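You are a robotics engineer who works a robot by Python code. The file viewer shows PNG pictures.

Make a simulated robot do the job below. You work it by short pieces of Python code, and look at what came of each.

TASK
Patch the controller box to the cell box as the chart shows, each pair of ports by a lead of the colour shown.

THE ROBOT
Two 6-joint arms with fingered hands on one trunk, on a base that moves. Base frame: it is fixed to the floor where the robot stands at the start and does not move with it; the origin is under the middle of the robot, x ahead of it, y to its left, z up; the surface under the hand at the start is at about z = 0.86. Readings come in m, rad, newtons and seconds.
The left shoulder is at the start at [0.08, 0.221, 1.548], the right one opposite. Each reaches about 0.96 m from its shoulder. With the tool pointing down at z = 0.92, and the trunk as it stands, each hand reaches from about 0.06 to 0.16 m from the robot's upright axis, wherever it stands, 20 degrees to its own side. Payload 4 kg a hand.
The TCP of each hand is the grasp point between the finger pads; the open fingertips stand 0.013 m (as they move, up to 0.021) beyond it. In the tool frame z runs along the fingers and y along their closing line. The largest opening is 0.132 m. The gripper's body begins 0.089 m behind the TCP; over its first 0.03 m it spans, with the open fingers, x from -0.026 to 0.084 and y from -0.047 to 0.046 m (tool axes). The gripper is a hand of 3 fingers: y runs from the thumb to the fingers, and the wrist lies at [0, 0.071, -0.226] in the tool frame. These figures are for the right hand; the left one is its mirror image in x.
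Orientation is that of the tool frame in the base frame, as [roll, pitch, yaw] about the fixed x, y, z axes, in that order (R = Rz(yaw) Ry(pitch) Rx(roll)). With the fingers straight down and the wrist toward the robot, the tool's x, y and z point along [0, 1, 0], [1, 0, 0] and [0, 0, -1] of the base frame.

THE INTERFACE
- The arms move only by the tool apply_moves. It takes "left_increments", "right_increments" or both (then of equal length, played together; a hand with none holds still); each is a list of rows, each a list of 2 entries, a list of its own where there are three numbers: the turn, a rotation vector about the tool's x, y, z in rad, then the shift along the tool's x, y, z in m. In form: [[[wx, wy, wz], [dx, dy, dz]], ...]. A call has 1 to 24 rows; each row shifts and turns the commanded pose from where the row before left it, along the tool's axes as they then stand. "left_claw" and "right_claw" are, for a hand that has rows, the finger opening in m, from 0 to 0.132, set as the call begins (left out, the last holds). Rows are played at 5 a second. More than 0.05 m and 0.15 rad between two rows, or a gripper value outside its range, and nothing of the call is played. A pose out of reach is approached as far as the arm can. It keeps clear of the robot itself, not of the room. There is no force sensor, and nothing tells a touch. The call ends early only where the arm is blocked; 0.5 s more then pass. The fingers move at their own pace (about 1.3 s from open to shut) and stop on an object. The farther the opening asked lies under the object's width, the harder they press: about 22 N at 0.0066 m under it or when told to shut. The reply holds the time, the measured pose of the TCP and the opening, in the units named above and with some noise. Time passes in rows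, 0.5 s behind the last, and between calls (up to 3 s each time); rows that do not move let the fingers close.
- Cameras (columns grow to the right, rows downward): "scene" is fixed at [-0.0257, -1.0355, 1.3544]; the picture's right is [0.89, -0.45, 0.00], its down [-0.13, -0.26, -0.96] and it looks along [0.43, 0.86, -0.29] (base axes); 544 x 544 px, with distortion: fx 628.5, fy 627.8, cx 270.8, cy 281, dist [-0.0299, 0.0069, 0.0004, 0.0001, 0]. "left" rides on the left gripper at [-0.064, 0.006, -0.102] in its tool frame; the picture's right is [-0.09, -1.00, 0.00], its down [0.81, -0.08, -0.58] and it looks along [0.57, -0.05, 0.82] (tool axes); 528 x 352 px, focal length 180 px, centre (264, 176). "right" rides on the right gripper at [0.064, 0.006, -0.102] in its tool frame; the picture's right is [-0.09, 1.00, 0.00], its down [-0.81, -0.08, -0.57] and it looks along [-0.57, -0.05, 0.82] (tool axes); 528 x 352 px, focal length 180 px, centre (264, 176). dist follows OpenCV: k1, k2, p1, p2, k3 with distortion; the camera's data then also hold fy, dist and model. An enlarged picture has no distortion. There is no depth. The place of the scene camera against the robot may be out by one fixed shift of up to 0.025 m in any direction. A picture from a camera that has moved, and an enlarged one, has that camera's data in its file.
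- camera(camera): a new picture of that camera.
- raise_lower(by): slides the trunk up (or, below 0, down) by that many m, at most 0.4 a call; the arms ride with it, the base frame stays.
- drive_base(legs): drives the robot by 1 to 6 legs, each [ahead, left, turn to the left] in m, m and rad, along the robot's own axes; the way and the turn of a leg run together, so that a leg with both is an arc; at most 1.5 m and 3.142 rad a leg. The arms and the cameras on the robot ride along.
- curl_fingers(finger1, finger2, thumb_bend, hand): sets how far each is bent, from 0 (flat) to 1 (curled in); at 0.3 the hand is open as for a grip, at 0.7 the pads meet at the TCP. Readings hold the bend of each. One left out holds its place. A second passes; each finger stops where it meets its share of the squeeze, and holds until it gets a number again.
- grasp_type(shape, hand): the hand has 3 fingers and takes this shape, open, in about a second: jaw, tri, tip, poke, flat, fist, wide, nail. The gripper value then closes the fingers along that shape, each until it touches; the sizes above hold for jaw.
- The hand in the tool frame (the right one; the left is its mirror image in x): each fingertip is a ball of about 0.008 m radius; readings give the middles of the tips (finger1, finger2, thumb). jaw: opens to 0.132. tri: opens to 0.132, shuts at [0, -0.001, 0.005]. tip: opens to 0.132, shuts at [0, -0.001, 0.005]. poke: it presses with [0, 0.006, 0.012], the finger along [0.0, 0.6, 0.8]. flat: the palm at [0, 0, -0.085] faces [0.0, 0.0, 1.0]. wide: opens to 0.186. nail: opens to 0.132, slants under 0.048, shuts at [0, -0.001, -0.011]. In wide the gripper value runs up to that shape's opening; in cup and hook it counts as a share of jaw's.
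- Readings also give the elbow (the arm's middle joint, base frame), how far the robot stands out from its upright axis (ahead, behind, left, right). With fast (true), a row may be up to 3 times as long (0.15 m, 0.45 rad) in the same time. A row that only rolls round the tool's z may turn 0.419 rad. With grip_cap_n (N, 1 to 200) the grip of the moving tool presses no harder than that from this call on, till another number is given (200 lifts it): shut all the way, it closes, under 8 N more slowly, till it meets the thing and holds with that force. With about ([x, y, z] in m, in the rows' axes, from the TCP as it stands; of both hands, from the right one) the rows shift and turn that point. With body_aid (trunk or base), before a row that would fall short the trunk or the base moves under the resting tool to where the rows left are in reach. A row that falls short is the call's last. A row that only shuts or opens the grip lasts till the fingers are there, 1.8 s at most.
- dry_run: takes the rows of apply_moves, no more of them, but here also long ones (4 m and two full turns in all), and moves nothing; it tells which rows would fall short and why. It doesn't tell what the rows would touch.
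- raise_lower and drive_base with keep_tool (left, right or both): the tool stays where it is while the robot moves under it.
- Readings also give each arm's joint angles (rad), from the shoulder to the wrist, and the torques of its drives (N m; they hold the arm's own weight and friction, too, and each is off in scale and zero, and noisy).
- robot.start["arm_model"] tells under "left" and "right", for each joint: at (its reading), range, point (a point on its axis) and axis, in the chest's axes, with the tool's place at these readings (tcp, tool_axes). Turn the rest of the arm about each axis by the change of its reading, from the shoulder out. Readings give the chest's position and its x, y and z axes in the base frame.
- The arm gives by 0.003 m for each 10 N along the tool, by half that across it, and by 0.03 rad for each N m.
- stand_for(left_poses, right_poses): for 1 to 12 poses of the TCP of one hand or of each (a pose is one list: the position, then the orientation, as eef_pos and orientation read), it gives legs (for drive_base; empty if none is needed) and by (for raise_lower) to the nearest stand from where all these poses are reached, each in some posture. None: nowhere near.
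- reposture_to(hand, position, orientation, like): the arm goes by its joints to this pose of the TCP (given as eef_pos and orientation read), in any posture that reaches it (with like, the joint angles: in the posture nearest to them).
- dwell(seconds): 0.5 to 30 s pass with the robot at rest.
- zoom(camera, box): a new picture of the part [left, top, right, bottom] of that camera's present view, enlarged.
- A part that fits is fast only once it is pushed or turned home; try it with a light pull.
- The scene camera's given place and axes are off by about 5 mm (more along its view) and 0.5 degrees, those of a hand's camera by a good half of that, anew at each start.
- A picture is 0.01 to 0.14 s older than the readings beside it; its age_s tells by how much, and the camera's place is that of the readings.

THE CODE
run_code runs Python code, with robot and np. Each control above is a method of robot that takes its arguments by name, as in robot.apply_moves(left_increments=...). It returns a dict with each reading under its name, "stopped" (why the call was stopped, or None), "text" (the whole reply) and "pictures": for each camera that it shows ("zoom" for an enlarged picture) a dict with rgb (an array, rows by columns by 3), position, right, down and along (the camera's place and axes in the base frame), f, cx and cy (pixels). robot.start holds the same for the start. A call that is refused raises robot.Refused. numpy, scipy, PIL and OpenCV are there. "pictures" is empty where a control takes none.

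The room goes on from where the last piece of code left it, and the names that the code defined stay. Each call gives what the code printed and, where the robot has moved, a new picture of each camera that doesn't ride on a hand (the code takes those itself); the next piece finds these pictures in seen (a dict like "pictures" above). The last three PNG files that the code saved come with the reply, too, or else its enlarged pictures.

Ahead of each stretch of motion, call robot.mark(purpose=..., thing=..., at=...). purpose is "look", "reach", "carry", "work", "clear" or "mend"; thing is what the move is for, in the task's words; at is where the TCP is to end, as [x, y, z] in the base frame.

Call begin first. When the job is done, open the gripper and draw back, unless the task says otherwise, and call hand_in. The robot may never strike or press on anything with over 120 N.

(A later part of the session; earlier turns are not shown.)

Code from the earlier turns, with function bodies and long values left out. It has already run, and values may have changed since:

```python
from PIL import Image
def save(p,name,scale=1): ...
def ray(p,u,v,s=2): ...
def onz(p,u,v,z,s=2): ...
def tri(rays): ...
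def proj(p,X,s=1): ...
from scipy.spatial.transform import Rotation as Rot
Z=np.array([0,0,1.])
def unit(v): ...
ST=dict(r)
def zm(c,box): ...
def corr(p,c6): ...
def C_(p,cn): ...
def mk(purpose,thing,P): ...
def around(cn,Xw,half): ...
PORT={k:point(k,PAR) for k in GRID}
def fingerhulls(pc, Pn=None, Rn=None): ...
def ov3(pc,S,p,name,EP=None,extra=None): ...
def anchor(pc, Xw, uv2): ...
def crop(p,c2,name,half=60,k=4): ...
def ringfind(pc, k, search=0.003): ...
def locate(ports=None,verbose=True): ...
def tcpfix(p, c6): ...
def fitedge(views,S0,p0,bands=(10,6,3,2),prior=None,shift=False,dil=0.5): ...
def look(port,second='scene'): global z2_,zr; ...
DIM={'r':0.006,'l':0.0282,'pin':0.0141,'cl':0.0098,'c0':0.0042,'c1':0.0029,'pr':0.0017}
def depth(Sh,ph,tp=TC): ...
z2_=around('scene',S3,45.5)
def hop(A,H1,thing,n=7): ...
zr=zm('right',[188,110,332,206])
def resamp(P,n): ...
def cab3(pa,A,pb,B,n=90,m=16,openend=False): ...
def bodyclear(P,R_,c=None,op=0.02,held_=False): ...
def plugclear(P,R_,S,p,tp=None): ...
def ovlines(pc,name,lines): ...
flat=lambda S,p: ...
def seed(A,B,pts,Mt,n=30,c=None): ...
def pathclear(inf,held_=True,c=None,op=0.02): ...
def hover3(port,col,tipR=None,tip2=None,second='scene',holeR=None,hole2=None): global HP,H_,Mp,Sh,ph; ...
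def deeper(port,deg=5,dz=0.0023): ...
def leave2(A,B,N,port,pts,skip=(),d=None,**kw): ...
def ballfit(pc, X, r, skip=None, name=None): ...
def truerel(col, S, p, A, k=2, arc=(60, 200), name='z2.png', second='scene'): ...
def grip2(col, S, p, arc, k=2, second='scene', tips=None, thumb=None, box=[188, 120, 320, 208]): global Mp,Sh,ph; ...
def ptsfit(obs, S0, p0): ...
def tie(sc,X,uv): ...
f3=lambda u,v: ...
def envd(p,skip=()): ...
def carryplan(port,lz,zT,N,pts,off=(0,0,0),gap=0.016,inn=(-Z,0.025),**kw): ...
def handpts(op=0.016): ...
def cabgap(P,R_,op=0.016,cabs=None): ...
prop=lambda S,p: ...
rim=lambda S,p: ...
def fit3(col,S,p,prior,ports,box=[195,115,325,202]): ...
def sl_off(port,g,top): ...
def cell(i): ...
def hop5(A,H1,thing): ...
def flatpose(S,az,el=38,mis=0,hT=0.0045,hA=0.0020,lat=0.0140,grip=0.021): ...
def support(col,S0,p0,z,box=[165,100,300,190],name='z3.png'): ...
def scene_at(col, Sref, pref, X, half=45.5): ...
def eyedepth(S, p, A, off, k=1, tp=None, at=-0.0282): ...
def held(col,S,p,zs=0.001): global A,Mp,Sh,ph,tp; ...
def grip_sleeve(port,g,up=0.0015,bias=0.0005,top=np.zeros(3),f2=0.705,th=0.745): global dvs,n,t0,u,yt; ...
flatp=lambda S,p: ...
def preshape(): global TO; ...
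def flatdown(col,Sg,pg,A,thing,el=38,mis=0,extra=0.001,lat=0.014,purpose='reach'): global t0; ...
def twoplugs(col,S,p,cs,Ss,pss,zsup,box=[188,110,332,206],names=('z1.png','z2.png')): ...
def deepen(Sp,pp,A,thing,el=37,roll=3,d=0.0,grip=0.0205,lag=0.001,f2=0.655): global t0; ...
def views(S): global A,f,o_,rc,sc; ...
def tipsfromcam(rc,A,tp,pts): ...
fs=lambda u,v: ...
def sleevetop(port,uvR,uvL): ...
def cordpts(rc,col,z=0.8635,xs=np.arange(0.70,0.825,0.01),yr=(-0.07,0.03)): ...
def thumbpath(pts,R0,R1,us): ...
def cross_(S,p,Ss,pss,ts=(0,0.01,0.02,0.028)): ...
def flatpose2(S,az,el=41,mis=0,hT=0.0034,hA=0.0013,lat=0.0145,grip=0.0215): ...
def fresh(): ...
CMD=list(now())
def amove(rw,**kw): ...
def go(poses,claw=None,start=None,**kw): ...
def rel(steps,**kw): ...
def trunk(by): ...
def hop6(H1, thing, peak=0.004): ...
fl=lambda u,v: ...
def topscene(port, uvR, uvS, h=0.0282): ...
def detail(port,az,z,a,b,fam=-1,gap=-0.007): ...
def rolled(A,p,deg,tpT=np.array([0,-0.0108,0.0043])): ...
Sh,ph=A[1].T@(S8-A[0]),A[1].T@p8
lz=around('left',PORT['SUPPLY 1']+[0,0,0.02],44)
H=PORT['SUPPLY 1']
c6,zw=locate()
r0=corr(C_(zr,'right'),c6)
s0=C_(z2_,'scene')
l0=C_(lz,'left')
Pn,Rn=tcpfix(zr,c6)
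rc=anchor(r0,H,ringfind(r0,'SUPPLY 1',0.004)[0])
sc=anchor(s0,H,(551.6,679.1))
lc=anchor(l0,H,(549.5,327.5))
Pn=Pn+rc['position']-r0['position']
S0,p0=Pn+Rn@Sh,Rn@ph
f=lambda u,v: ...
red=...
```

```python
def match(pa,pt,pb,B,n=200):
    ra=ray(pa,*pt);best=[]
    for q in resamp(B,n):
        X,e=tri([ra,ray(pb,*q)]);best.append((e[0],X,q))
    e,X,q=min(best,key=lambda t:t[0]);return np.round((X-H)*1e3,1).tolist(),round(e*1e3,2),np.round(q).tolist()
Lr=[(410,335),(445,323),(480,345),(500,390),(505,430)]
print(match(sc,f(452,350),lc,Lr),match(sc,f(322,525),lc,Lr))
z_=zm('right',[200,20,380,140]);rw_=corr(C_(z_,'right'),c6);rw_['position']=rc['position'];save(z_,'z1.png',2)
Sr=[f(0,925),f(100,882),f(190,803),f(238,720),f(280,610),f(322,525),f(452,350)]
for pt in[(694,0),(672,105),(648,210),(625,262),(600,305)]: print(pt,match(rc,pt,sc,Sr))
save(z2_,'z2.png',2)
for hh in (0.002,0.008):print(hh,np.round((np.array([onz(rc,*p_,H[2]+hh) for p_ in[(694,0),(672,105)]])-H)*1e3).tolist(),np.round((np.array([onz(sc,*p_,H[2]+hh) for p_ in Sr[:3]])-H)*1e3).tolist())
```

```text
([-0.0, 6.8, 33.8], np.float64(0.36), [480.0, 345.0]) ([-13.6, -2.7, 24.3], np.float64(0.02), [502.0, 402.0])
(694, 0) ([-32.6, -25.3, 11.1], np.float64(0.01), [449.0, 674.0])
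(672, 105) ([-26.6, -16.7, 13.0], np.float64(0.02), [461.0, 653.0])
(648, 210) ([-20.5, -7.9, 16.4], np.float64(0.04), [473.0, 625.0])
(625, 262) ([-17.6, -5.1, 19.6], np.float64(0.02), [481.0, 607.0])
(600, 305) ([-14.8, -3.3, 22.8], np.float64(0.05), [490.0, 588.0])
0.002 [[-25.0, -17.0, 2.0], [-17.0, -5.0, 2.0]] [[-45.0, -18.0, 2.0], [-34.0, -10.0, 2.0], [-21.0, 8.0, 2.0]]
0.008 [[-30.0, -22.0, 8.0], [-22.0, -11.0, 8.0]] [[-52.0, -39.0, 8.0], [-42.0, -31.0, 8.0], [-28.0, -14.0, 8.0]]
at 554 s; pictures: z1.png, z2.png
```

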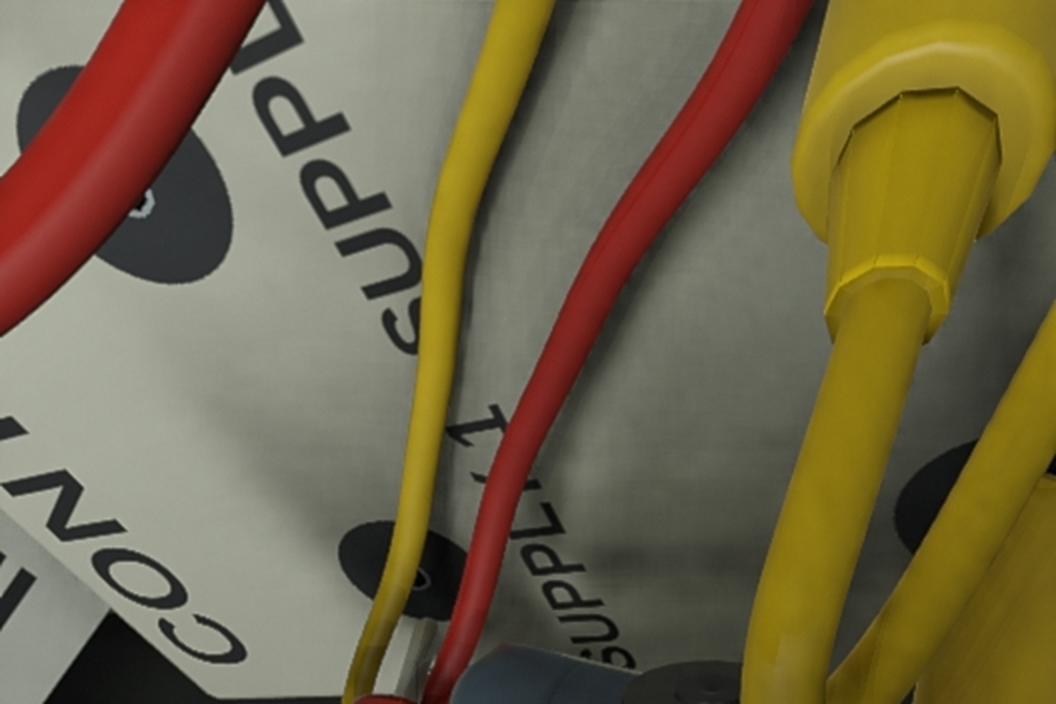

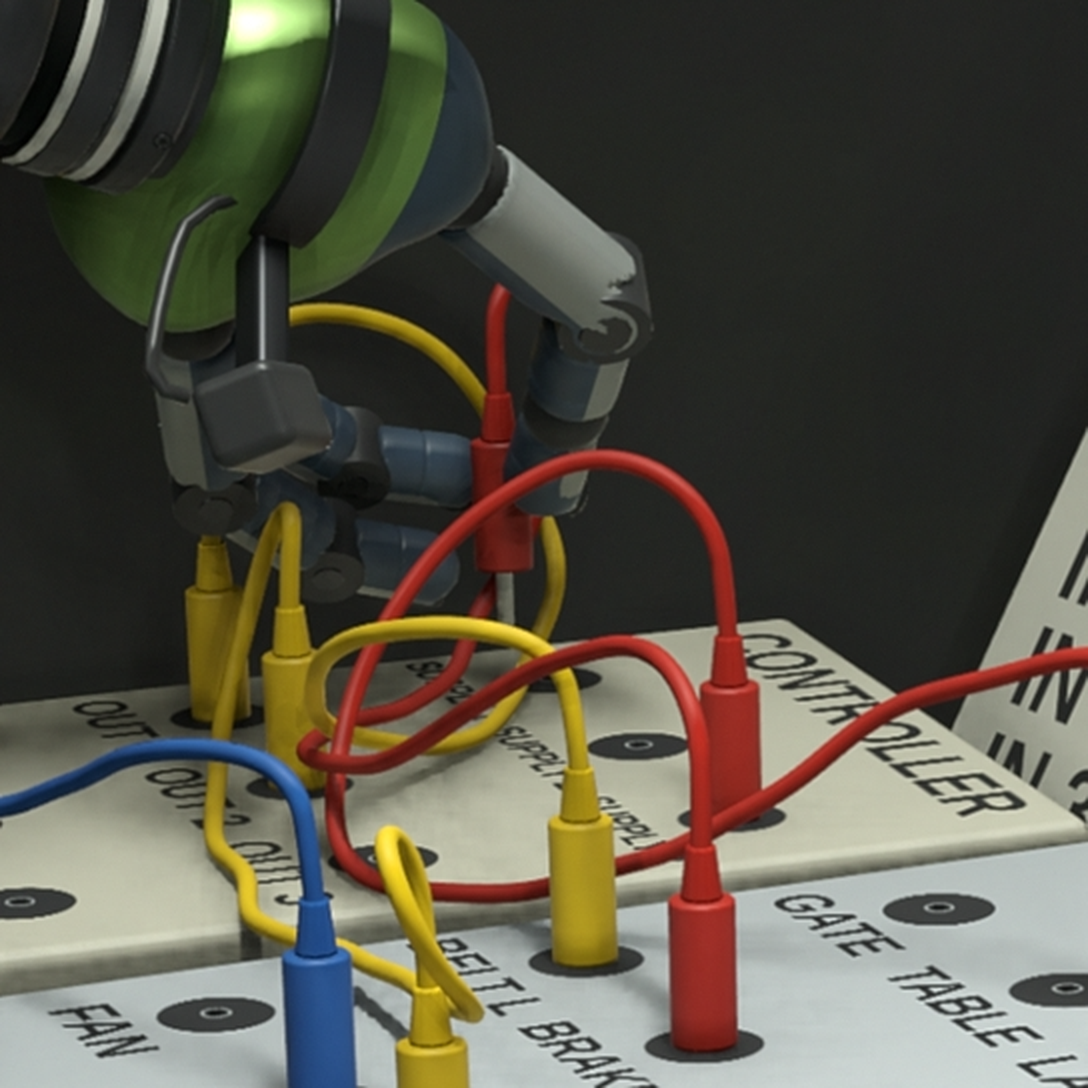

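```python
tw=np.array([0.5263,0.4444,0.9324]);prior=lambda S,p:np.r_[(S+p*DIM['pin']-tw)/0.0006,(p-p0)/0.03]
S2,p2,EP,e,sh,pp=fitedge([(rc,fingerhulls(rc,Pn,Rn),1),(sc,fingerhulls(sc,Pn,Rn),1)],tw-p0*DIM['pin'],p0,bands=(8,5,3,2),prior=prior)
ov3(pp[0],S2,p2,'z1.png',EP[0],extra=H);ov3(pp[1],S2,p2,'z2.png',EP[1],extra=H);c=proj(pp[1],S2,2);w=150;Image.open('z2.png').crop((int(c[0]-w),int(c[1]-w*1.2),int(c[0]+w),int(c[1]+w*1.2))).resize((750,900),Image.BICUBIC).save('z2.png')
tip=S2+p2*DIM['pin']-H;print(tip*1e3,p2,e)
Sh,ph=Rn.T@(S2-Pn),Rn.T@p2;tp=np.array(ST['right_fingertips']);Mp=Sh+ph*((((tp[1]+tp[2])/2)-Sh)@ph);print(np.round(depth(Sh,ph,tp),1),'finger 1 over shoulder %.1f'%((Sh-tp[0])@ph*1e3-8.4),np.round((Pn+tp@Rn.T-H)*1e3).tolist())
```

```text
[-12.4056  -6.5374  13.8564] [-0.0158 -0.042  -0.999 ] 0.3129285834153493
[ 1.2 21.3 44. ] finger 1 over shoulder -4.9 [[-34.0, -10.0, 32.0], [-20.0, 4.0, 49.0], [-6.0, -16.0, 50.0]]
at 554 s; pictures: z1.png, z2.png
```

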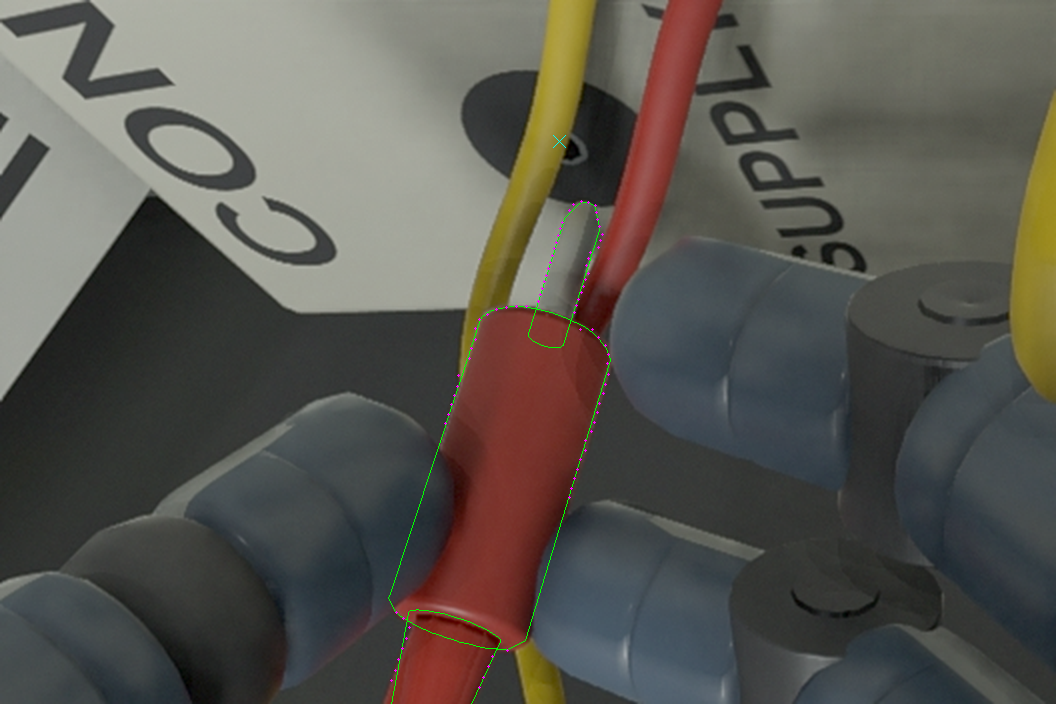

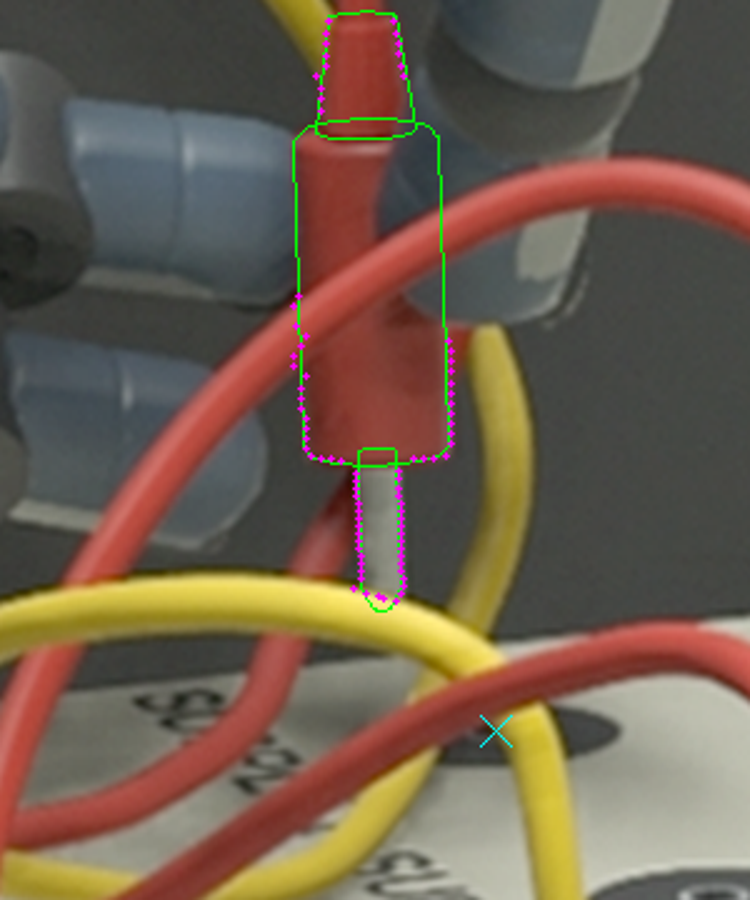

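```python
def tipmove(tip,pts,p2=None,**kw):
    # move the pin's tip from its measured place through pts (relative to the hole), putting the plug upright
    tt=Sh+ph*DIM['pin'];P,R_=CMD;T0=P+R_@tt;rv=np.cross(p2,-Z) if p2 is not None else np.zeros(3);ps=[]
    for i,q in enumerate(pts):
        R1=Rot.from_rotvec(rv*min(1,(i+1)/max(1,len(pts)-1))).as_matrix()@R_;ps.append((T0+np.array(q)-tip-R1@tt,R1))
    go(ps,**kw);print(ST['right_fingertips']);return np.array(pts[-1])
mk('work','plug into SUPPLY 1',CMD[0]+[0.006,0.012,-0.01])
tip1=tipmove(tip,np.array([[-12,-3,12],[-10.5,2.5,8.5],[-8,5.5,5.5],[-6,6,4]])/1e3,p2*[0.7,0.7,1])
```

```text
t 555.6 err [-0.5 -1.2  0. ] to CMD [-0.5 -1.2  0. ] [-0.002  0.    -0.002] cz 1.5403
[[0.0118, 0.0218, 0.0039], [-0.0114, 0.0089, 0.0043], [-0.0001, -0.014, 0.0052]]
at 556 s; pictures: scene
```

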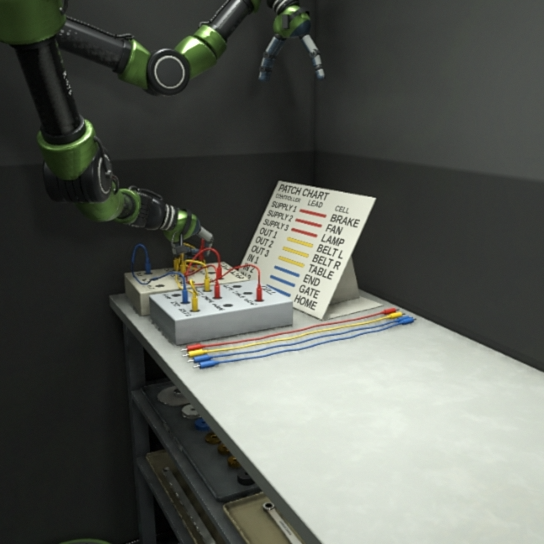

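```python
look('SUPPLY 1');lz=around('left',PORT['SUPPLY 1']+[0,0,0.02],44);crop(lz,proj(C_(lz,'left'),H+[0,0,0.02],2),'z3.png',160,3)
```

```text
crop origin (386, 406)
at 556 s; pictures: z1.png, z2.png, z3.png
```

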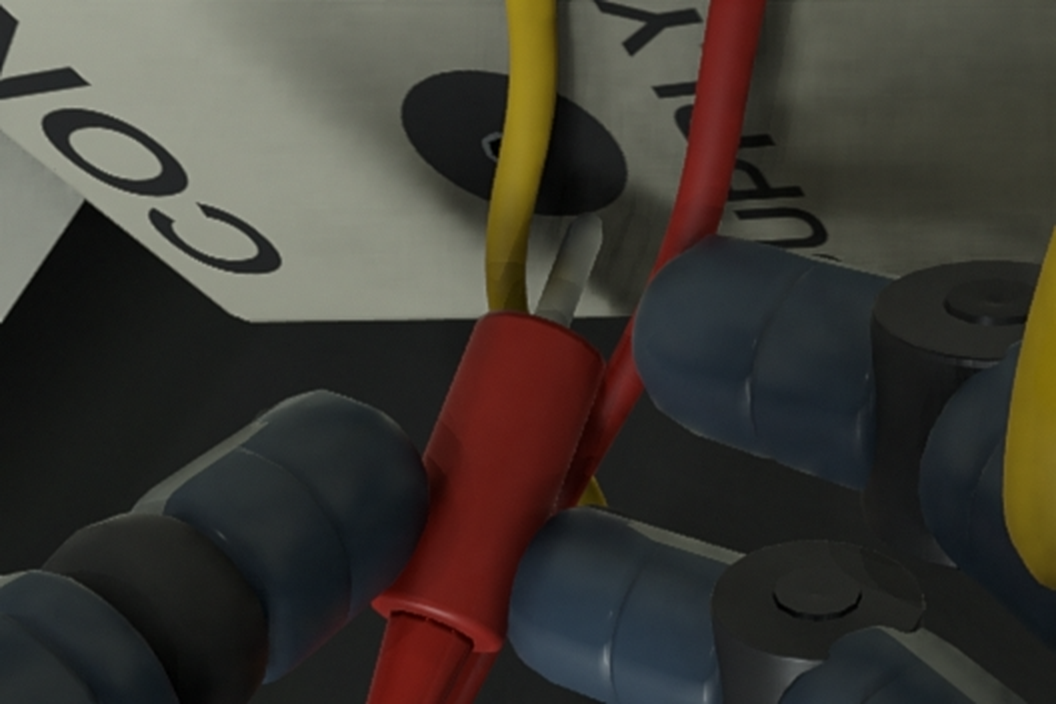

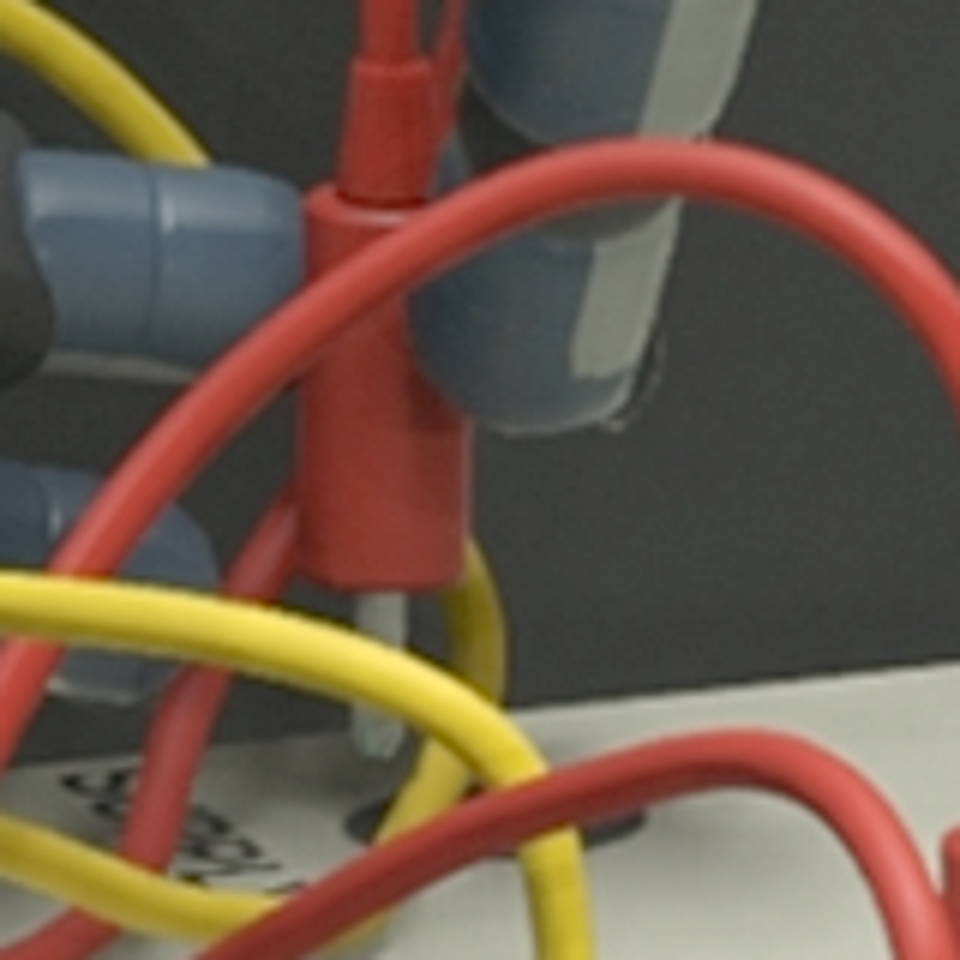

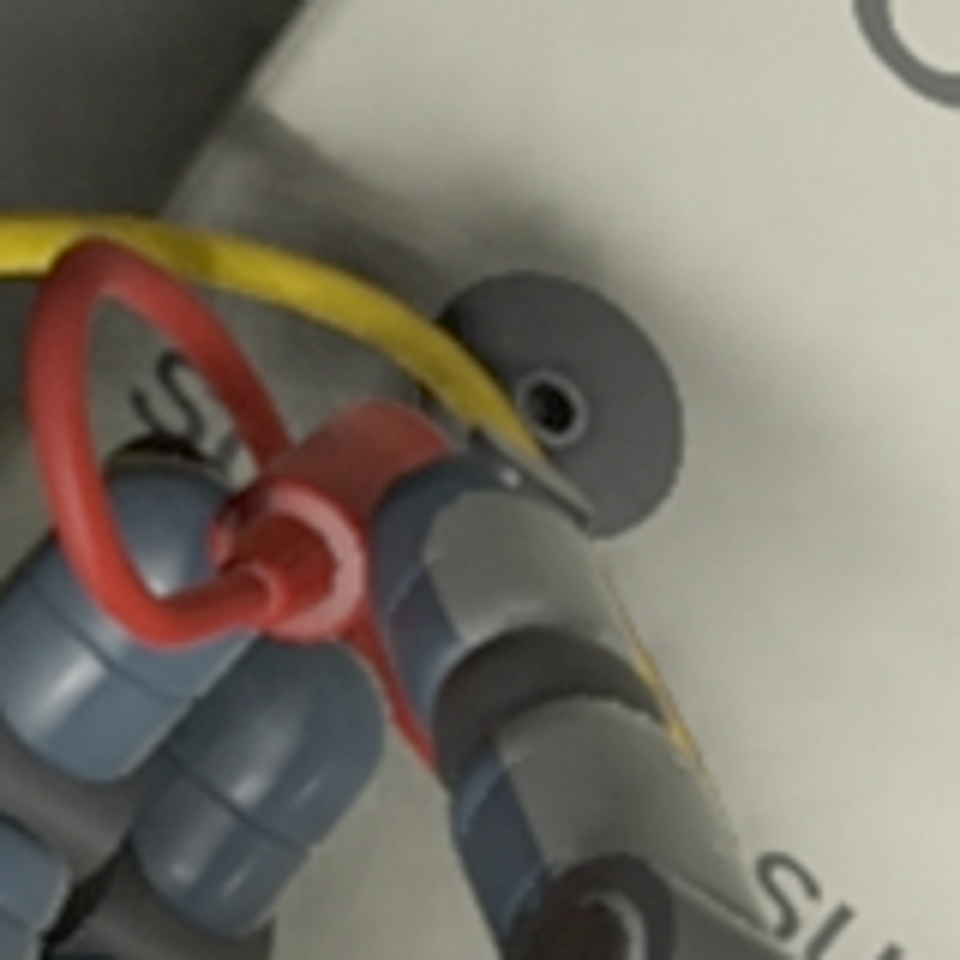

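```python
c6,zw=locate();r0=corr(C_(zr,'right'),c6);s0=C_(z2_,'scene');l0=C_(lz,'left');ol=crop(lz,proj(l0,H+[0,0,0.02],2),'z3.png',160,3)
print(ringfind(r0,'SUPPLY 1',0.004),ringfind(s0,'SUPPLY 1',0.004),ringfind(l0,'SUPPLY 1',0.004),ol)
g=lambda u,v:(ol[0]+u/3,ol[1]+v/3)
Pn,Rn=tcpfix(zr,c6);rc=anchor(r0,H,ringfind(r0,'SUPPLY 1',0.004)[0]);sc=anchor(s0,H,(551.6,679.1));lc=anchor(l0,H,g(549,406));Pn=Pn+rc['position']-r0['position']
tw,er=tri([ray(rc,592,214),ray(sc,*f(380,760))]);print('tip',(tw-H)*1e3,er)
rear,er=tri([ray(rc,437,622),ray(sc,*f(385,200)),ray(lc,*g(290,558))]);print('rear',(rear-H)*1e3,er)
Ly=[g(*q) for q in[(0,245),(200,262),(310,295),(400,345),(480,410),(540,470),(610,590),(690,750)]];Sy=[f(*q) for q in[(465,540),(484,640),(470,710),(440,765),(390,840),(330,915),(230,920)]]
for pt in[(532,0),(533,80),(522,160),(510,230),(506,300)]: print(pt,match(rc,pt,lc,Ly),match(rc,pt,sc,Sy))
for q in[(465,540),(484,640),(470,710)]: print(match(sc,f(*q),lc,Ly))
save(z2_,'z2.png',2)
```

```text
ports ['SUPPLY 1', 'SUPPLY 2'] [ 0.0008 -0.0014 -0.0002  0.0003  0.      0.0003] res 0.2
(array([513.1672, 147.6573]), np.float64(0.8611111111111112)) (array([550.5228, 679.8588]), np.float64(0.4722222222222222)) (array([549.873 , 327.3858]), np.float64(0.6805555555555556)) (366, 192)
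tip [-6.5613  6.209   3.7966] [np.float64(1.0900581185940483e-05), np.float64(1.0900581185996802e-05)]
rear [-4.8408  4.9852 45.7831] [np.float64(0.0002209474528811396), np.float64(0.0002595224995624383), np.float64(0.0003916171838636191)]
(532, 0) ([-13.2, -16.5, -0.4], np.float64(0.02), [580.0, 410.0]) ([-17.3, -20.5, 3.7], np.float64(0.02), [510.0, 694.0])
(533, 80) ([-8.3, -8.7, 0.4], np.float64(0.01), [562.0, 376.0]) ([-12.1, -12.4, 3.9], np.float64(0.01), [519.0, 681.0])
(522, 160) ([-3.7, -2.2, 3.4], np.float64(0.05), [545.0, 348.0]) ([-6.3, -4.8, 5.5], np.float64(0.04), [531.0, 663.0])
(510, 230) ([-1.0, 2.1, 7.8], np.float64(0.01), [530.0, 333.0]) ([-1.0, 2.0, 7.8], np.float64(0.04), [543.0, 643.0])
(506, 300) ([1.2, 7.0, 12.2], np.float64(0.03), [511.0, 317.0]) ([2.7, 8.6, 11.2], np.float64(0.03), [547.0, 620.0])
([3.1, 12.8, 17.7], np.float64(0.03), [487.0, 300.0])
([1.2, 4.7, 12.3], np.float64(0.03), [520.0, 323.0])
([-1.0, 2.1, 7.9], np.float64(0.0), [530.0, 333.0])
at 556 s; pictures: z3.png, z2.png
```

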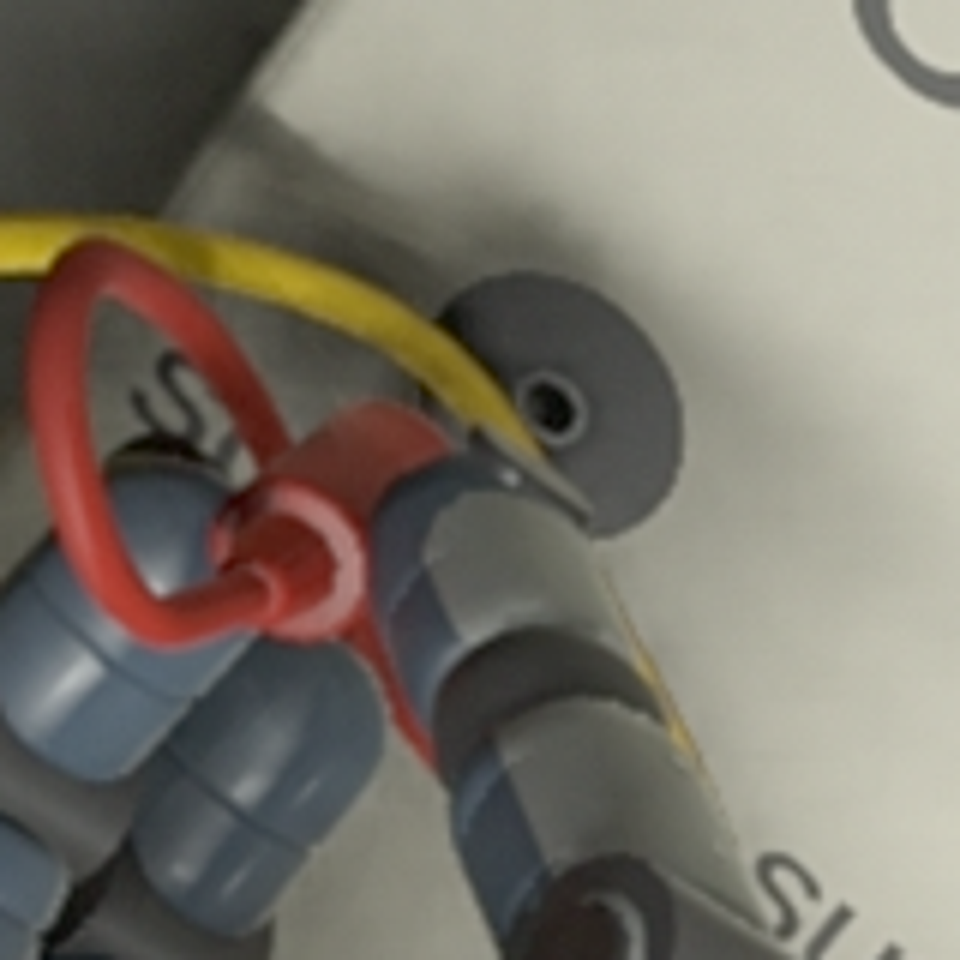

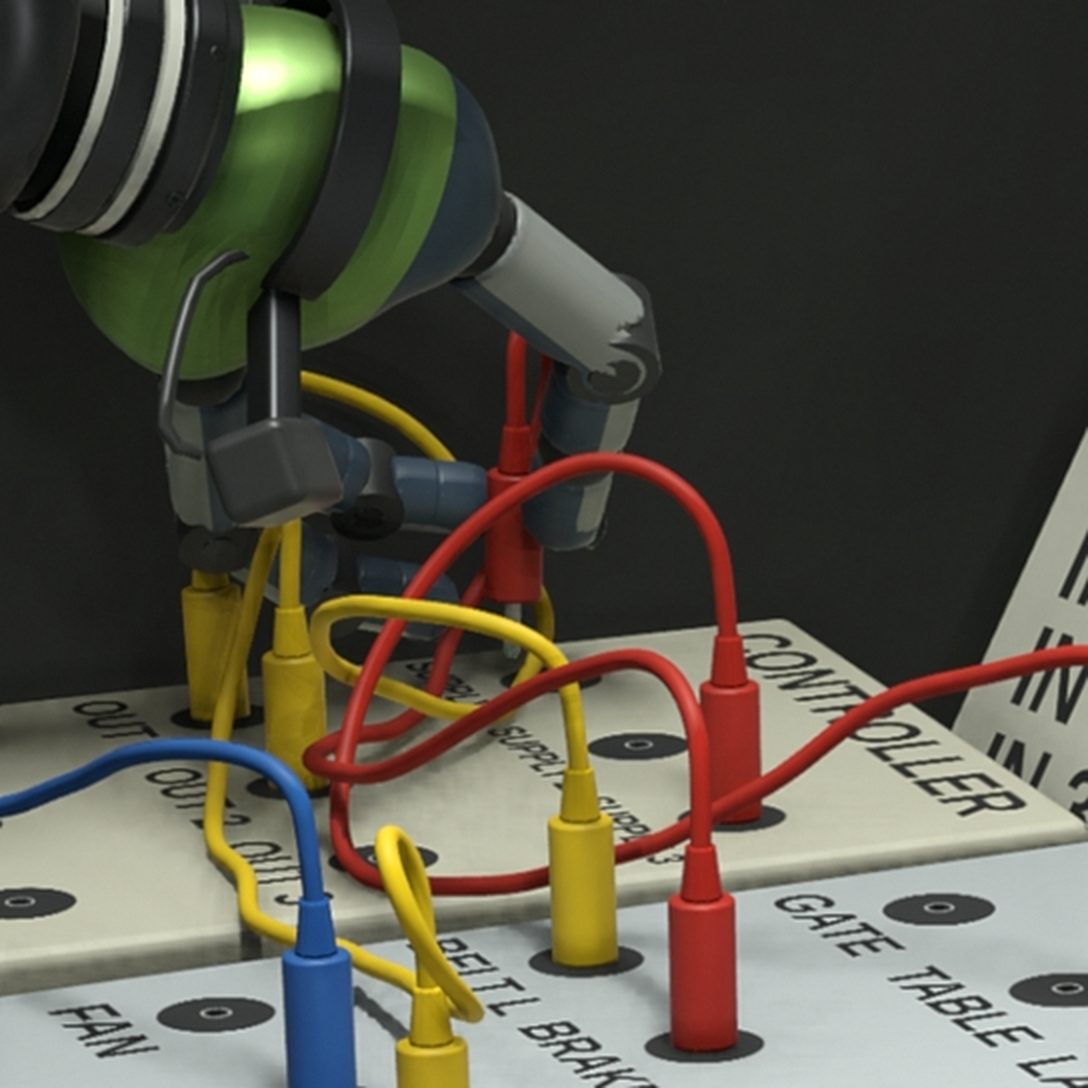

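```python
tip=tw-H;p2=unit(tw-rear);S2=tw-p2*DIM['pin'];Sh,ph=Rn.T@(S2-Pn),Rn.T@p2;print(p2)
mk('work','plug into SUPPLY 1 (sweep the yellow cord off the socket)',CMD[0]+[0.006,-0.006,-0.001])
tip1=tipmove(tip,np.array([[-5.5,4,2.0],[-1,-0.5,1.6],[5,-5,1.6],[10,-8.5,1.6],[12,-10,1.6],[9,-7.5,1.8],[4,-3.3,2.3],[1,-0.8,2.5],[0,0,2.5]])/1e3)
```

```text
[-0.0409  0.0291 -0.9987]
t 558.8 err [ 0.5  0.  -1.5] to CMD [ 0.5  0.  -1.5] [-0.001 -0.002 -0.003] cz 1.5403
[[0.0118, 0.0218, 0.0039], [-0.0126, 0.0125, 0.0048], [0.0003, -0.0102, 0.0038]]
at 559 s; pictures: scene
```

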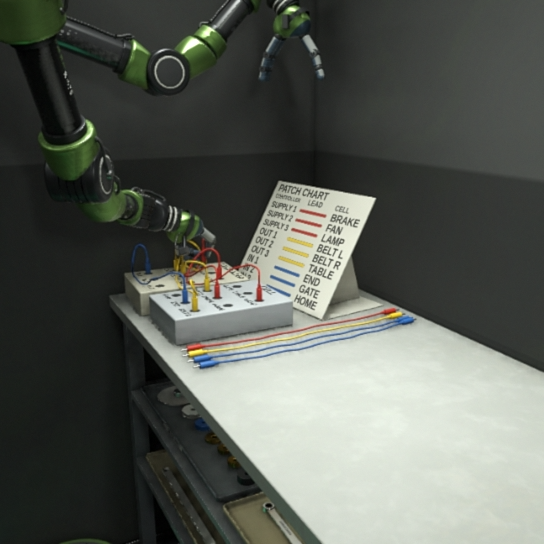

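```python
look('SUPPLY 1');lz=around('left',PORT['SUPPLY 1']+[0,0,0.02],44);ol=crop(lz,proj(C_(lz,'left'),H+[0,0,0.02],2),'z3.png',160,3)
```

```text
crop origin (386, 406)
at 559 s; pictures: z1.png, z2.png, z3.png
```

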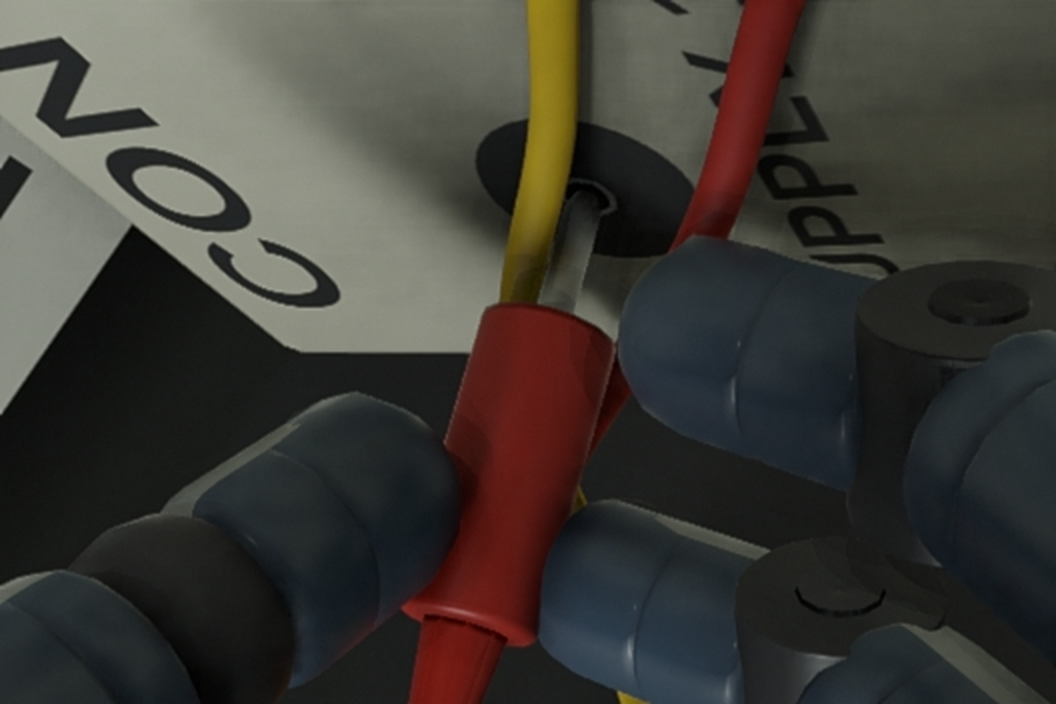

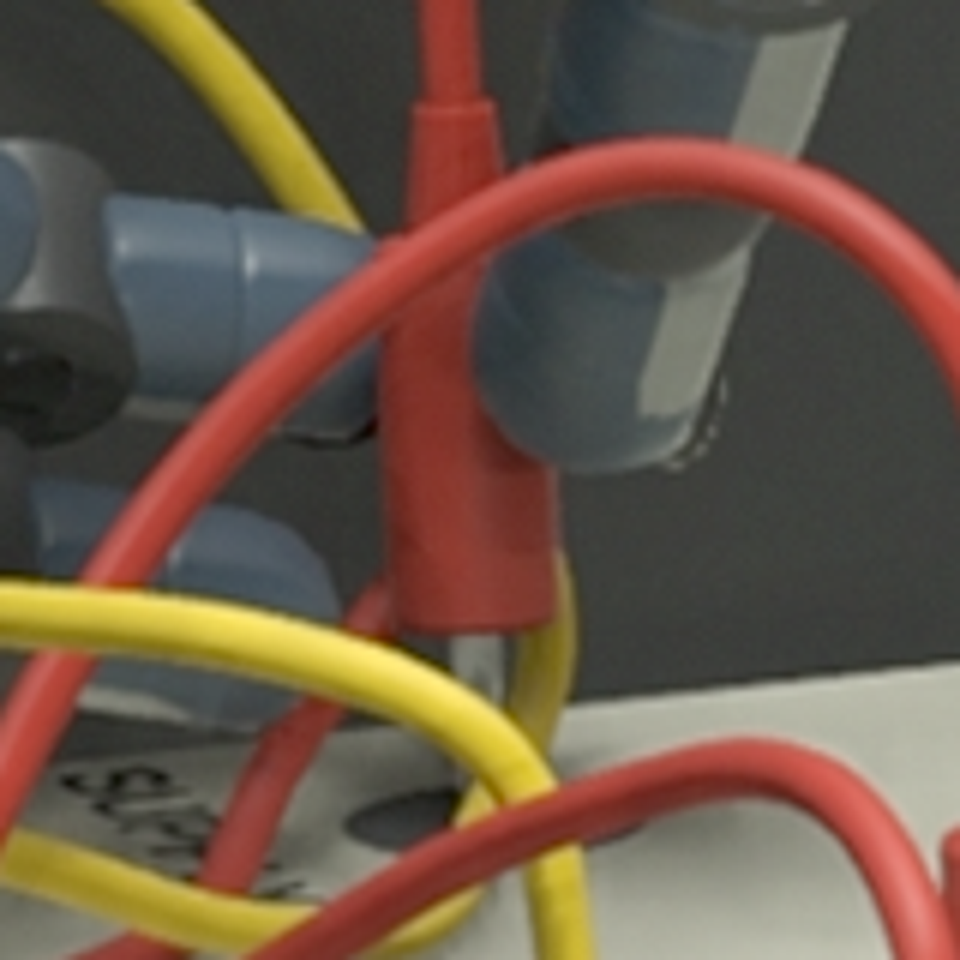

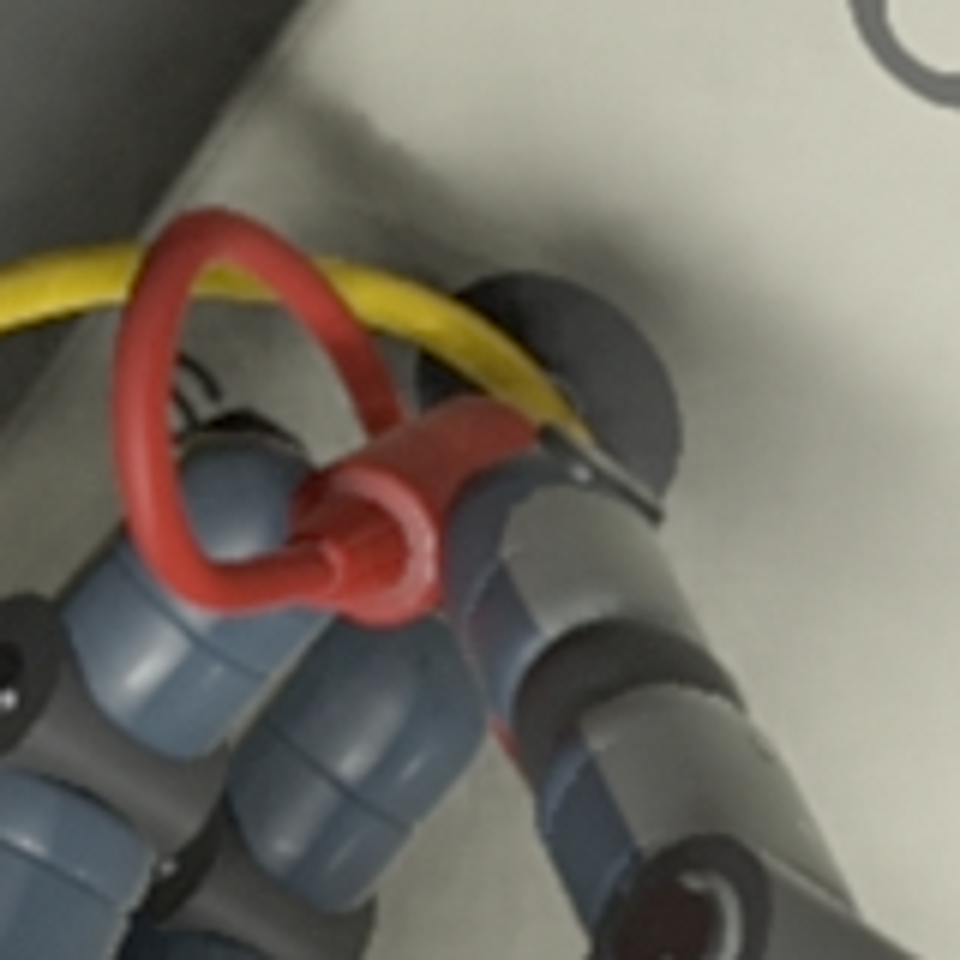

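```python
c6,zw=locate();r0=corr(C_(zr,'right'),c6);s0=C_(z2_,'scene');l0=C_(lz,'left');g=lambda u,v:(ol[0]+u/3,ol[1]+v/3)
Pn,Rn=tcpfix(zr,c6);rc=anchor(r0,H,ringfind(r0,'SUPPLY 1',0.004)[0]);sc=anchor(s0,H,(551.3,679.3));lc=anchor(l0,H,(549.6,327.4));Pn=Pn+rc['position']-r0['position']
rear,er=tri([ray(rc,468,618),ray(sc,*f(452,240)),ray(lc,*g(365,548))]);print('rear',(rear-H)*1e3,er)
tw,er=tri([ray(rc,587,188),ray(sc,*f(478,800))]);print('tip',(tw-H)*1e3,er,np.linalg.norm(tw-rear))
tip=tw-H;p2=unit(tw-rear);S2=tw-p2*DIM['pin'];Sh,ph=Rn.T@(S2-Pn),Rn.T@p2;print(p2)
if abs(tip[2]-0.0015)<0.0015 and np.linalg.norm(tip[:2])<0.004:
    mk('work','plug into SUPPLY 1 (sweep the yellow cord off the socket)',CMD[0])
    z0=tip[2]*1e3+0.2
    tip1=tipmove(tip,np.array([[4,-2.5,z0],[13,-7.5,z0],[22,-12.5,z0],[28,-16,z0],[29,-16.5,z0],[23,-13,z0+0.5],[12,-6.5,z0+1],[1,0.5,z0+1],[-4,4,z0+1],[-2,2,z0+1],[0,0,z0+1]])/1e3)
```

```text
ports [] [0. 0. 0. 0. 0. 0.] res 0.0
rear [-1.2162  1.0783 43.134 ] [np.float64(0.0001902880586916081), np.float64(0.0002663703349760984), np.float64(0.00045087764442730105)]
tip [-2.6993 -3.2222  2.4047] [np.float64(0.00023441749398056715), np.float64(0.00023441749398045656)] 0.04098253010189457
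[-0.0362 -0.1049 -0.9938]
at 559 s; pictures: 2376_zoom.png
```

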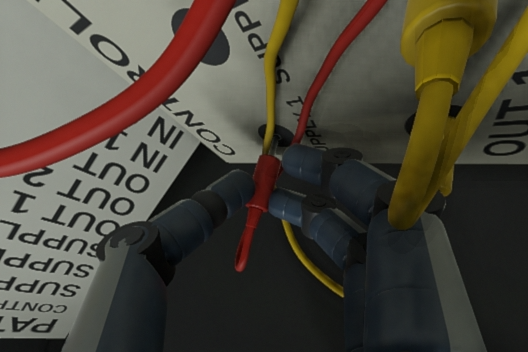

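```python
look('SUPPLY 1');lz=around('left',PORT['SUPPLY 1']+[0,0,0.02],44);ol=crop(lz,proj(C_(lz,'left'),H+[0,0,0.02],2),'z3.png',160,3)
```

```text
crop origin (386, 406)
at 559 s; pictures: z1.png, z2.png, z3.png
```

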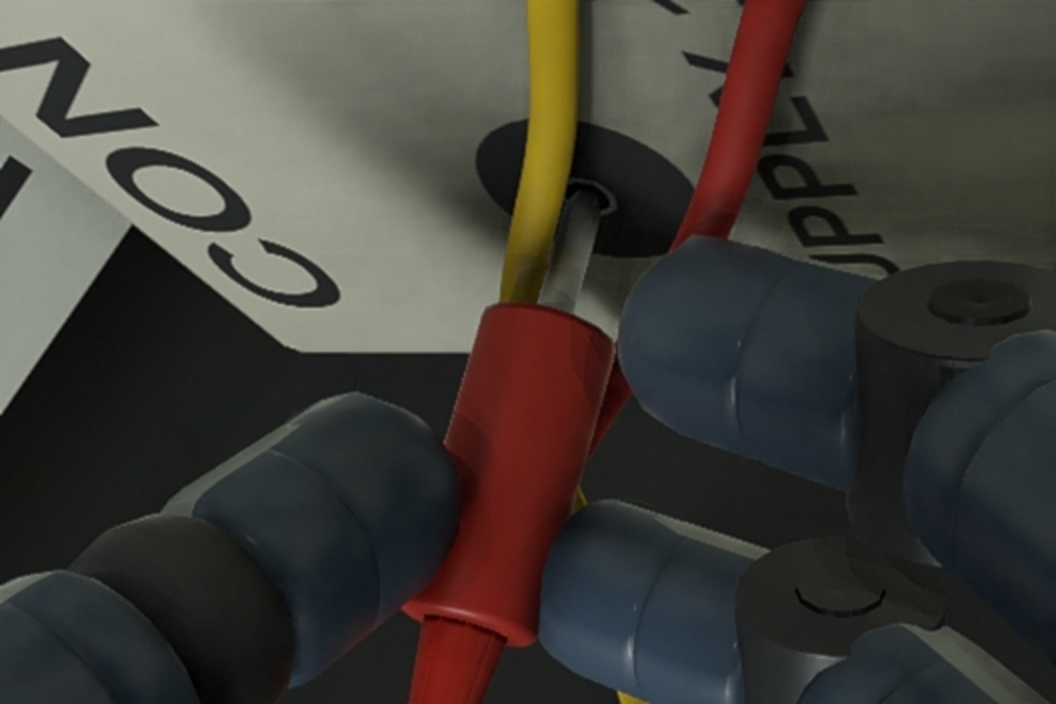

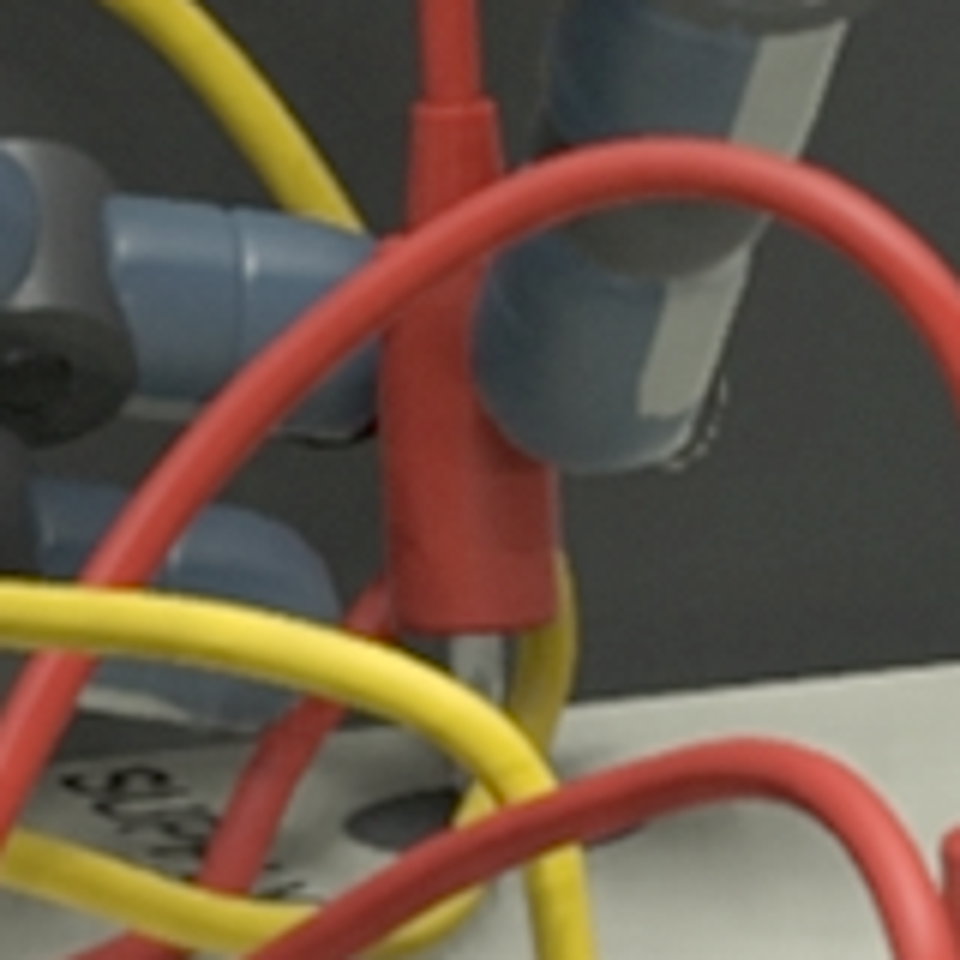

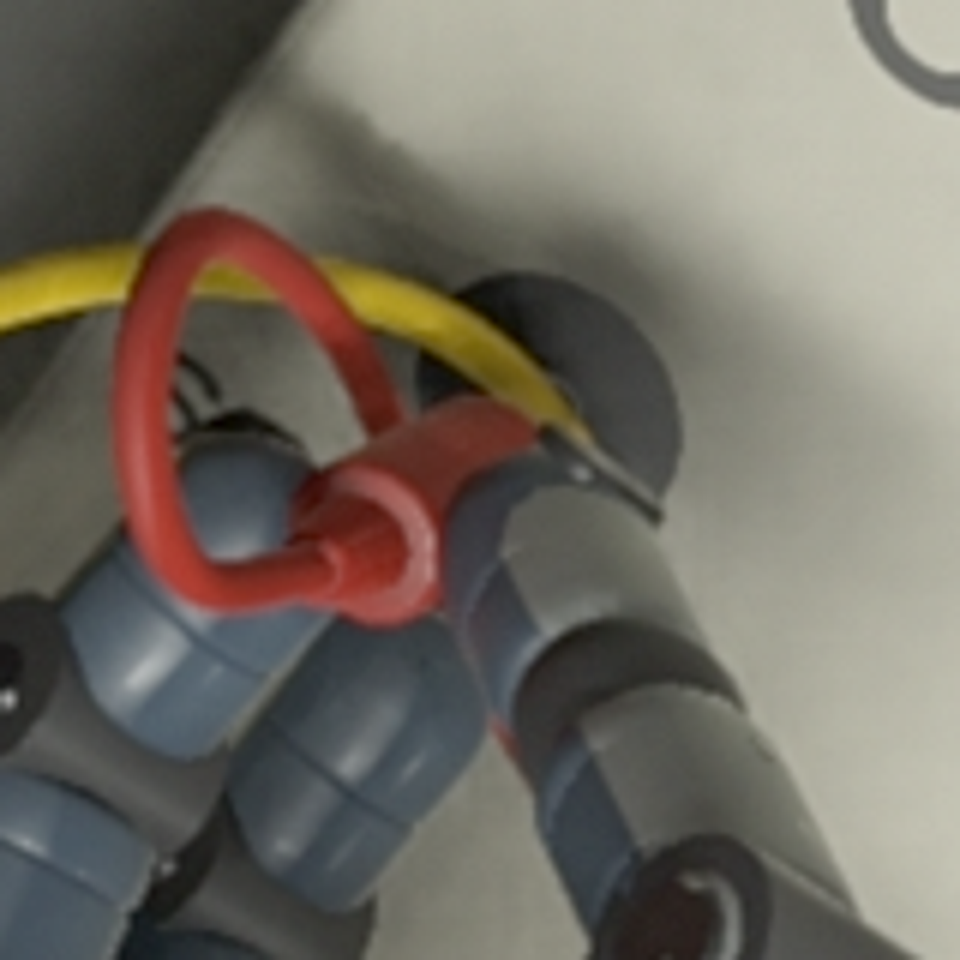

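```python
def tiplen(rc,uv,rear,L=0.0423):
    o,d=ray(rc,*uv);b=(rear-o)@d;h=np.sqrt(max(0,L*L-np.sum((rear-o)**2)+b*b));c=[o+d*(b+h),o+d*(b-h)];return min(c,key=lambda x:np.linalg.norm(x-rear+Z*L))
tw=tiplen(rc,(587,188),rear);tip=tw-H;p2=unit(tw-rear);S2=tw-p2*DIM['pin'];Sh,ph=Rn.T@(S2-Pn),Rn.T@p2;print(tip*1e3,p2)
mk('work','plug into SUPPLY 1 (sweep the yellow cord off the socket)',CMD[0])
z0=1.7
tip1=tipmove(tip,np.array([[1,-1.5,z0],[7,-4.5,z0],[16,-9,z0],[24,-13.5,z0],[29,-16.5,z0],[29,-16.5,z0],[23,-13,z0+0.5],[12,-6.5,z0+1],[1,0.5,z0+1],[-4,4,z0+1],[-2,2,z0+1],[0,0,z0+1]])/1e3)
```

```text
[-1.356  -1.513   0.9137] [-0.0033 -0.0613 -0.9981]
t 561.8 err [ 1.6 -1.8 -1.6] to CMD [ 1.6 -1.8 -1.6] [-0.001 -0.002 -0.003] cz 1.5403
[[0.0118, 0.0218, 0.0039], [-0.0126, 0.0125, 0.0048], [-0.0001, -0.0086, 0.004]]
at 562 s; pictures: scene
```

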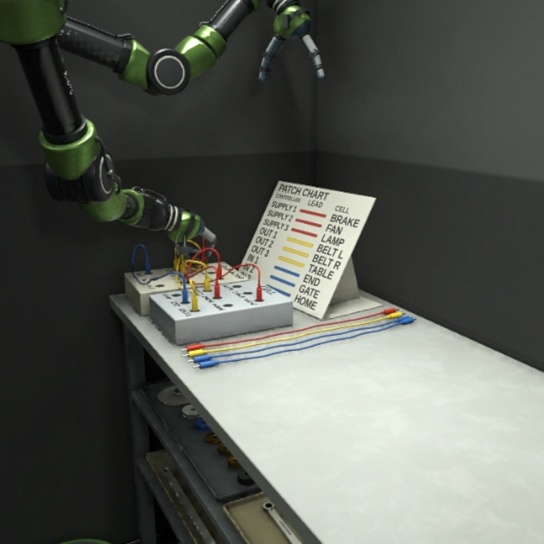

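```python
look('SUPPLY 1');lz=around('left',PORT['SUPPLY 1']+[0,0,0.02],44);ol=crop(lz,proj(C_(lz,'left'),H+[0,0,0.02],2),'z3.png',160,3)
```

```text
crop origin (386, 406)
at 562 s; pictures: z1.png, z2.png, z3.png
```

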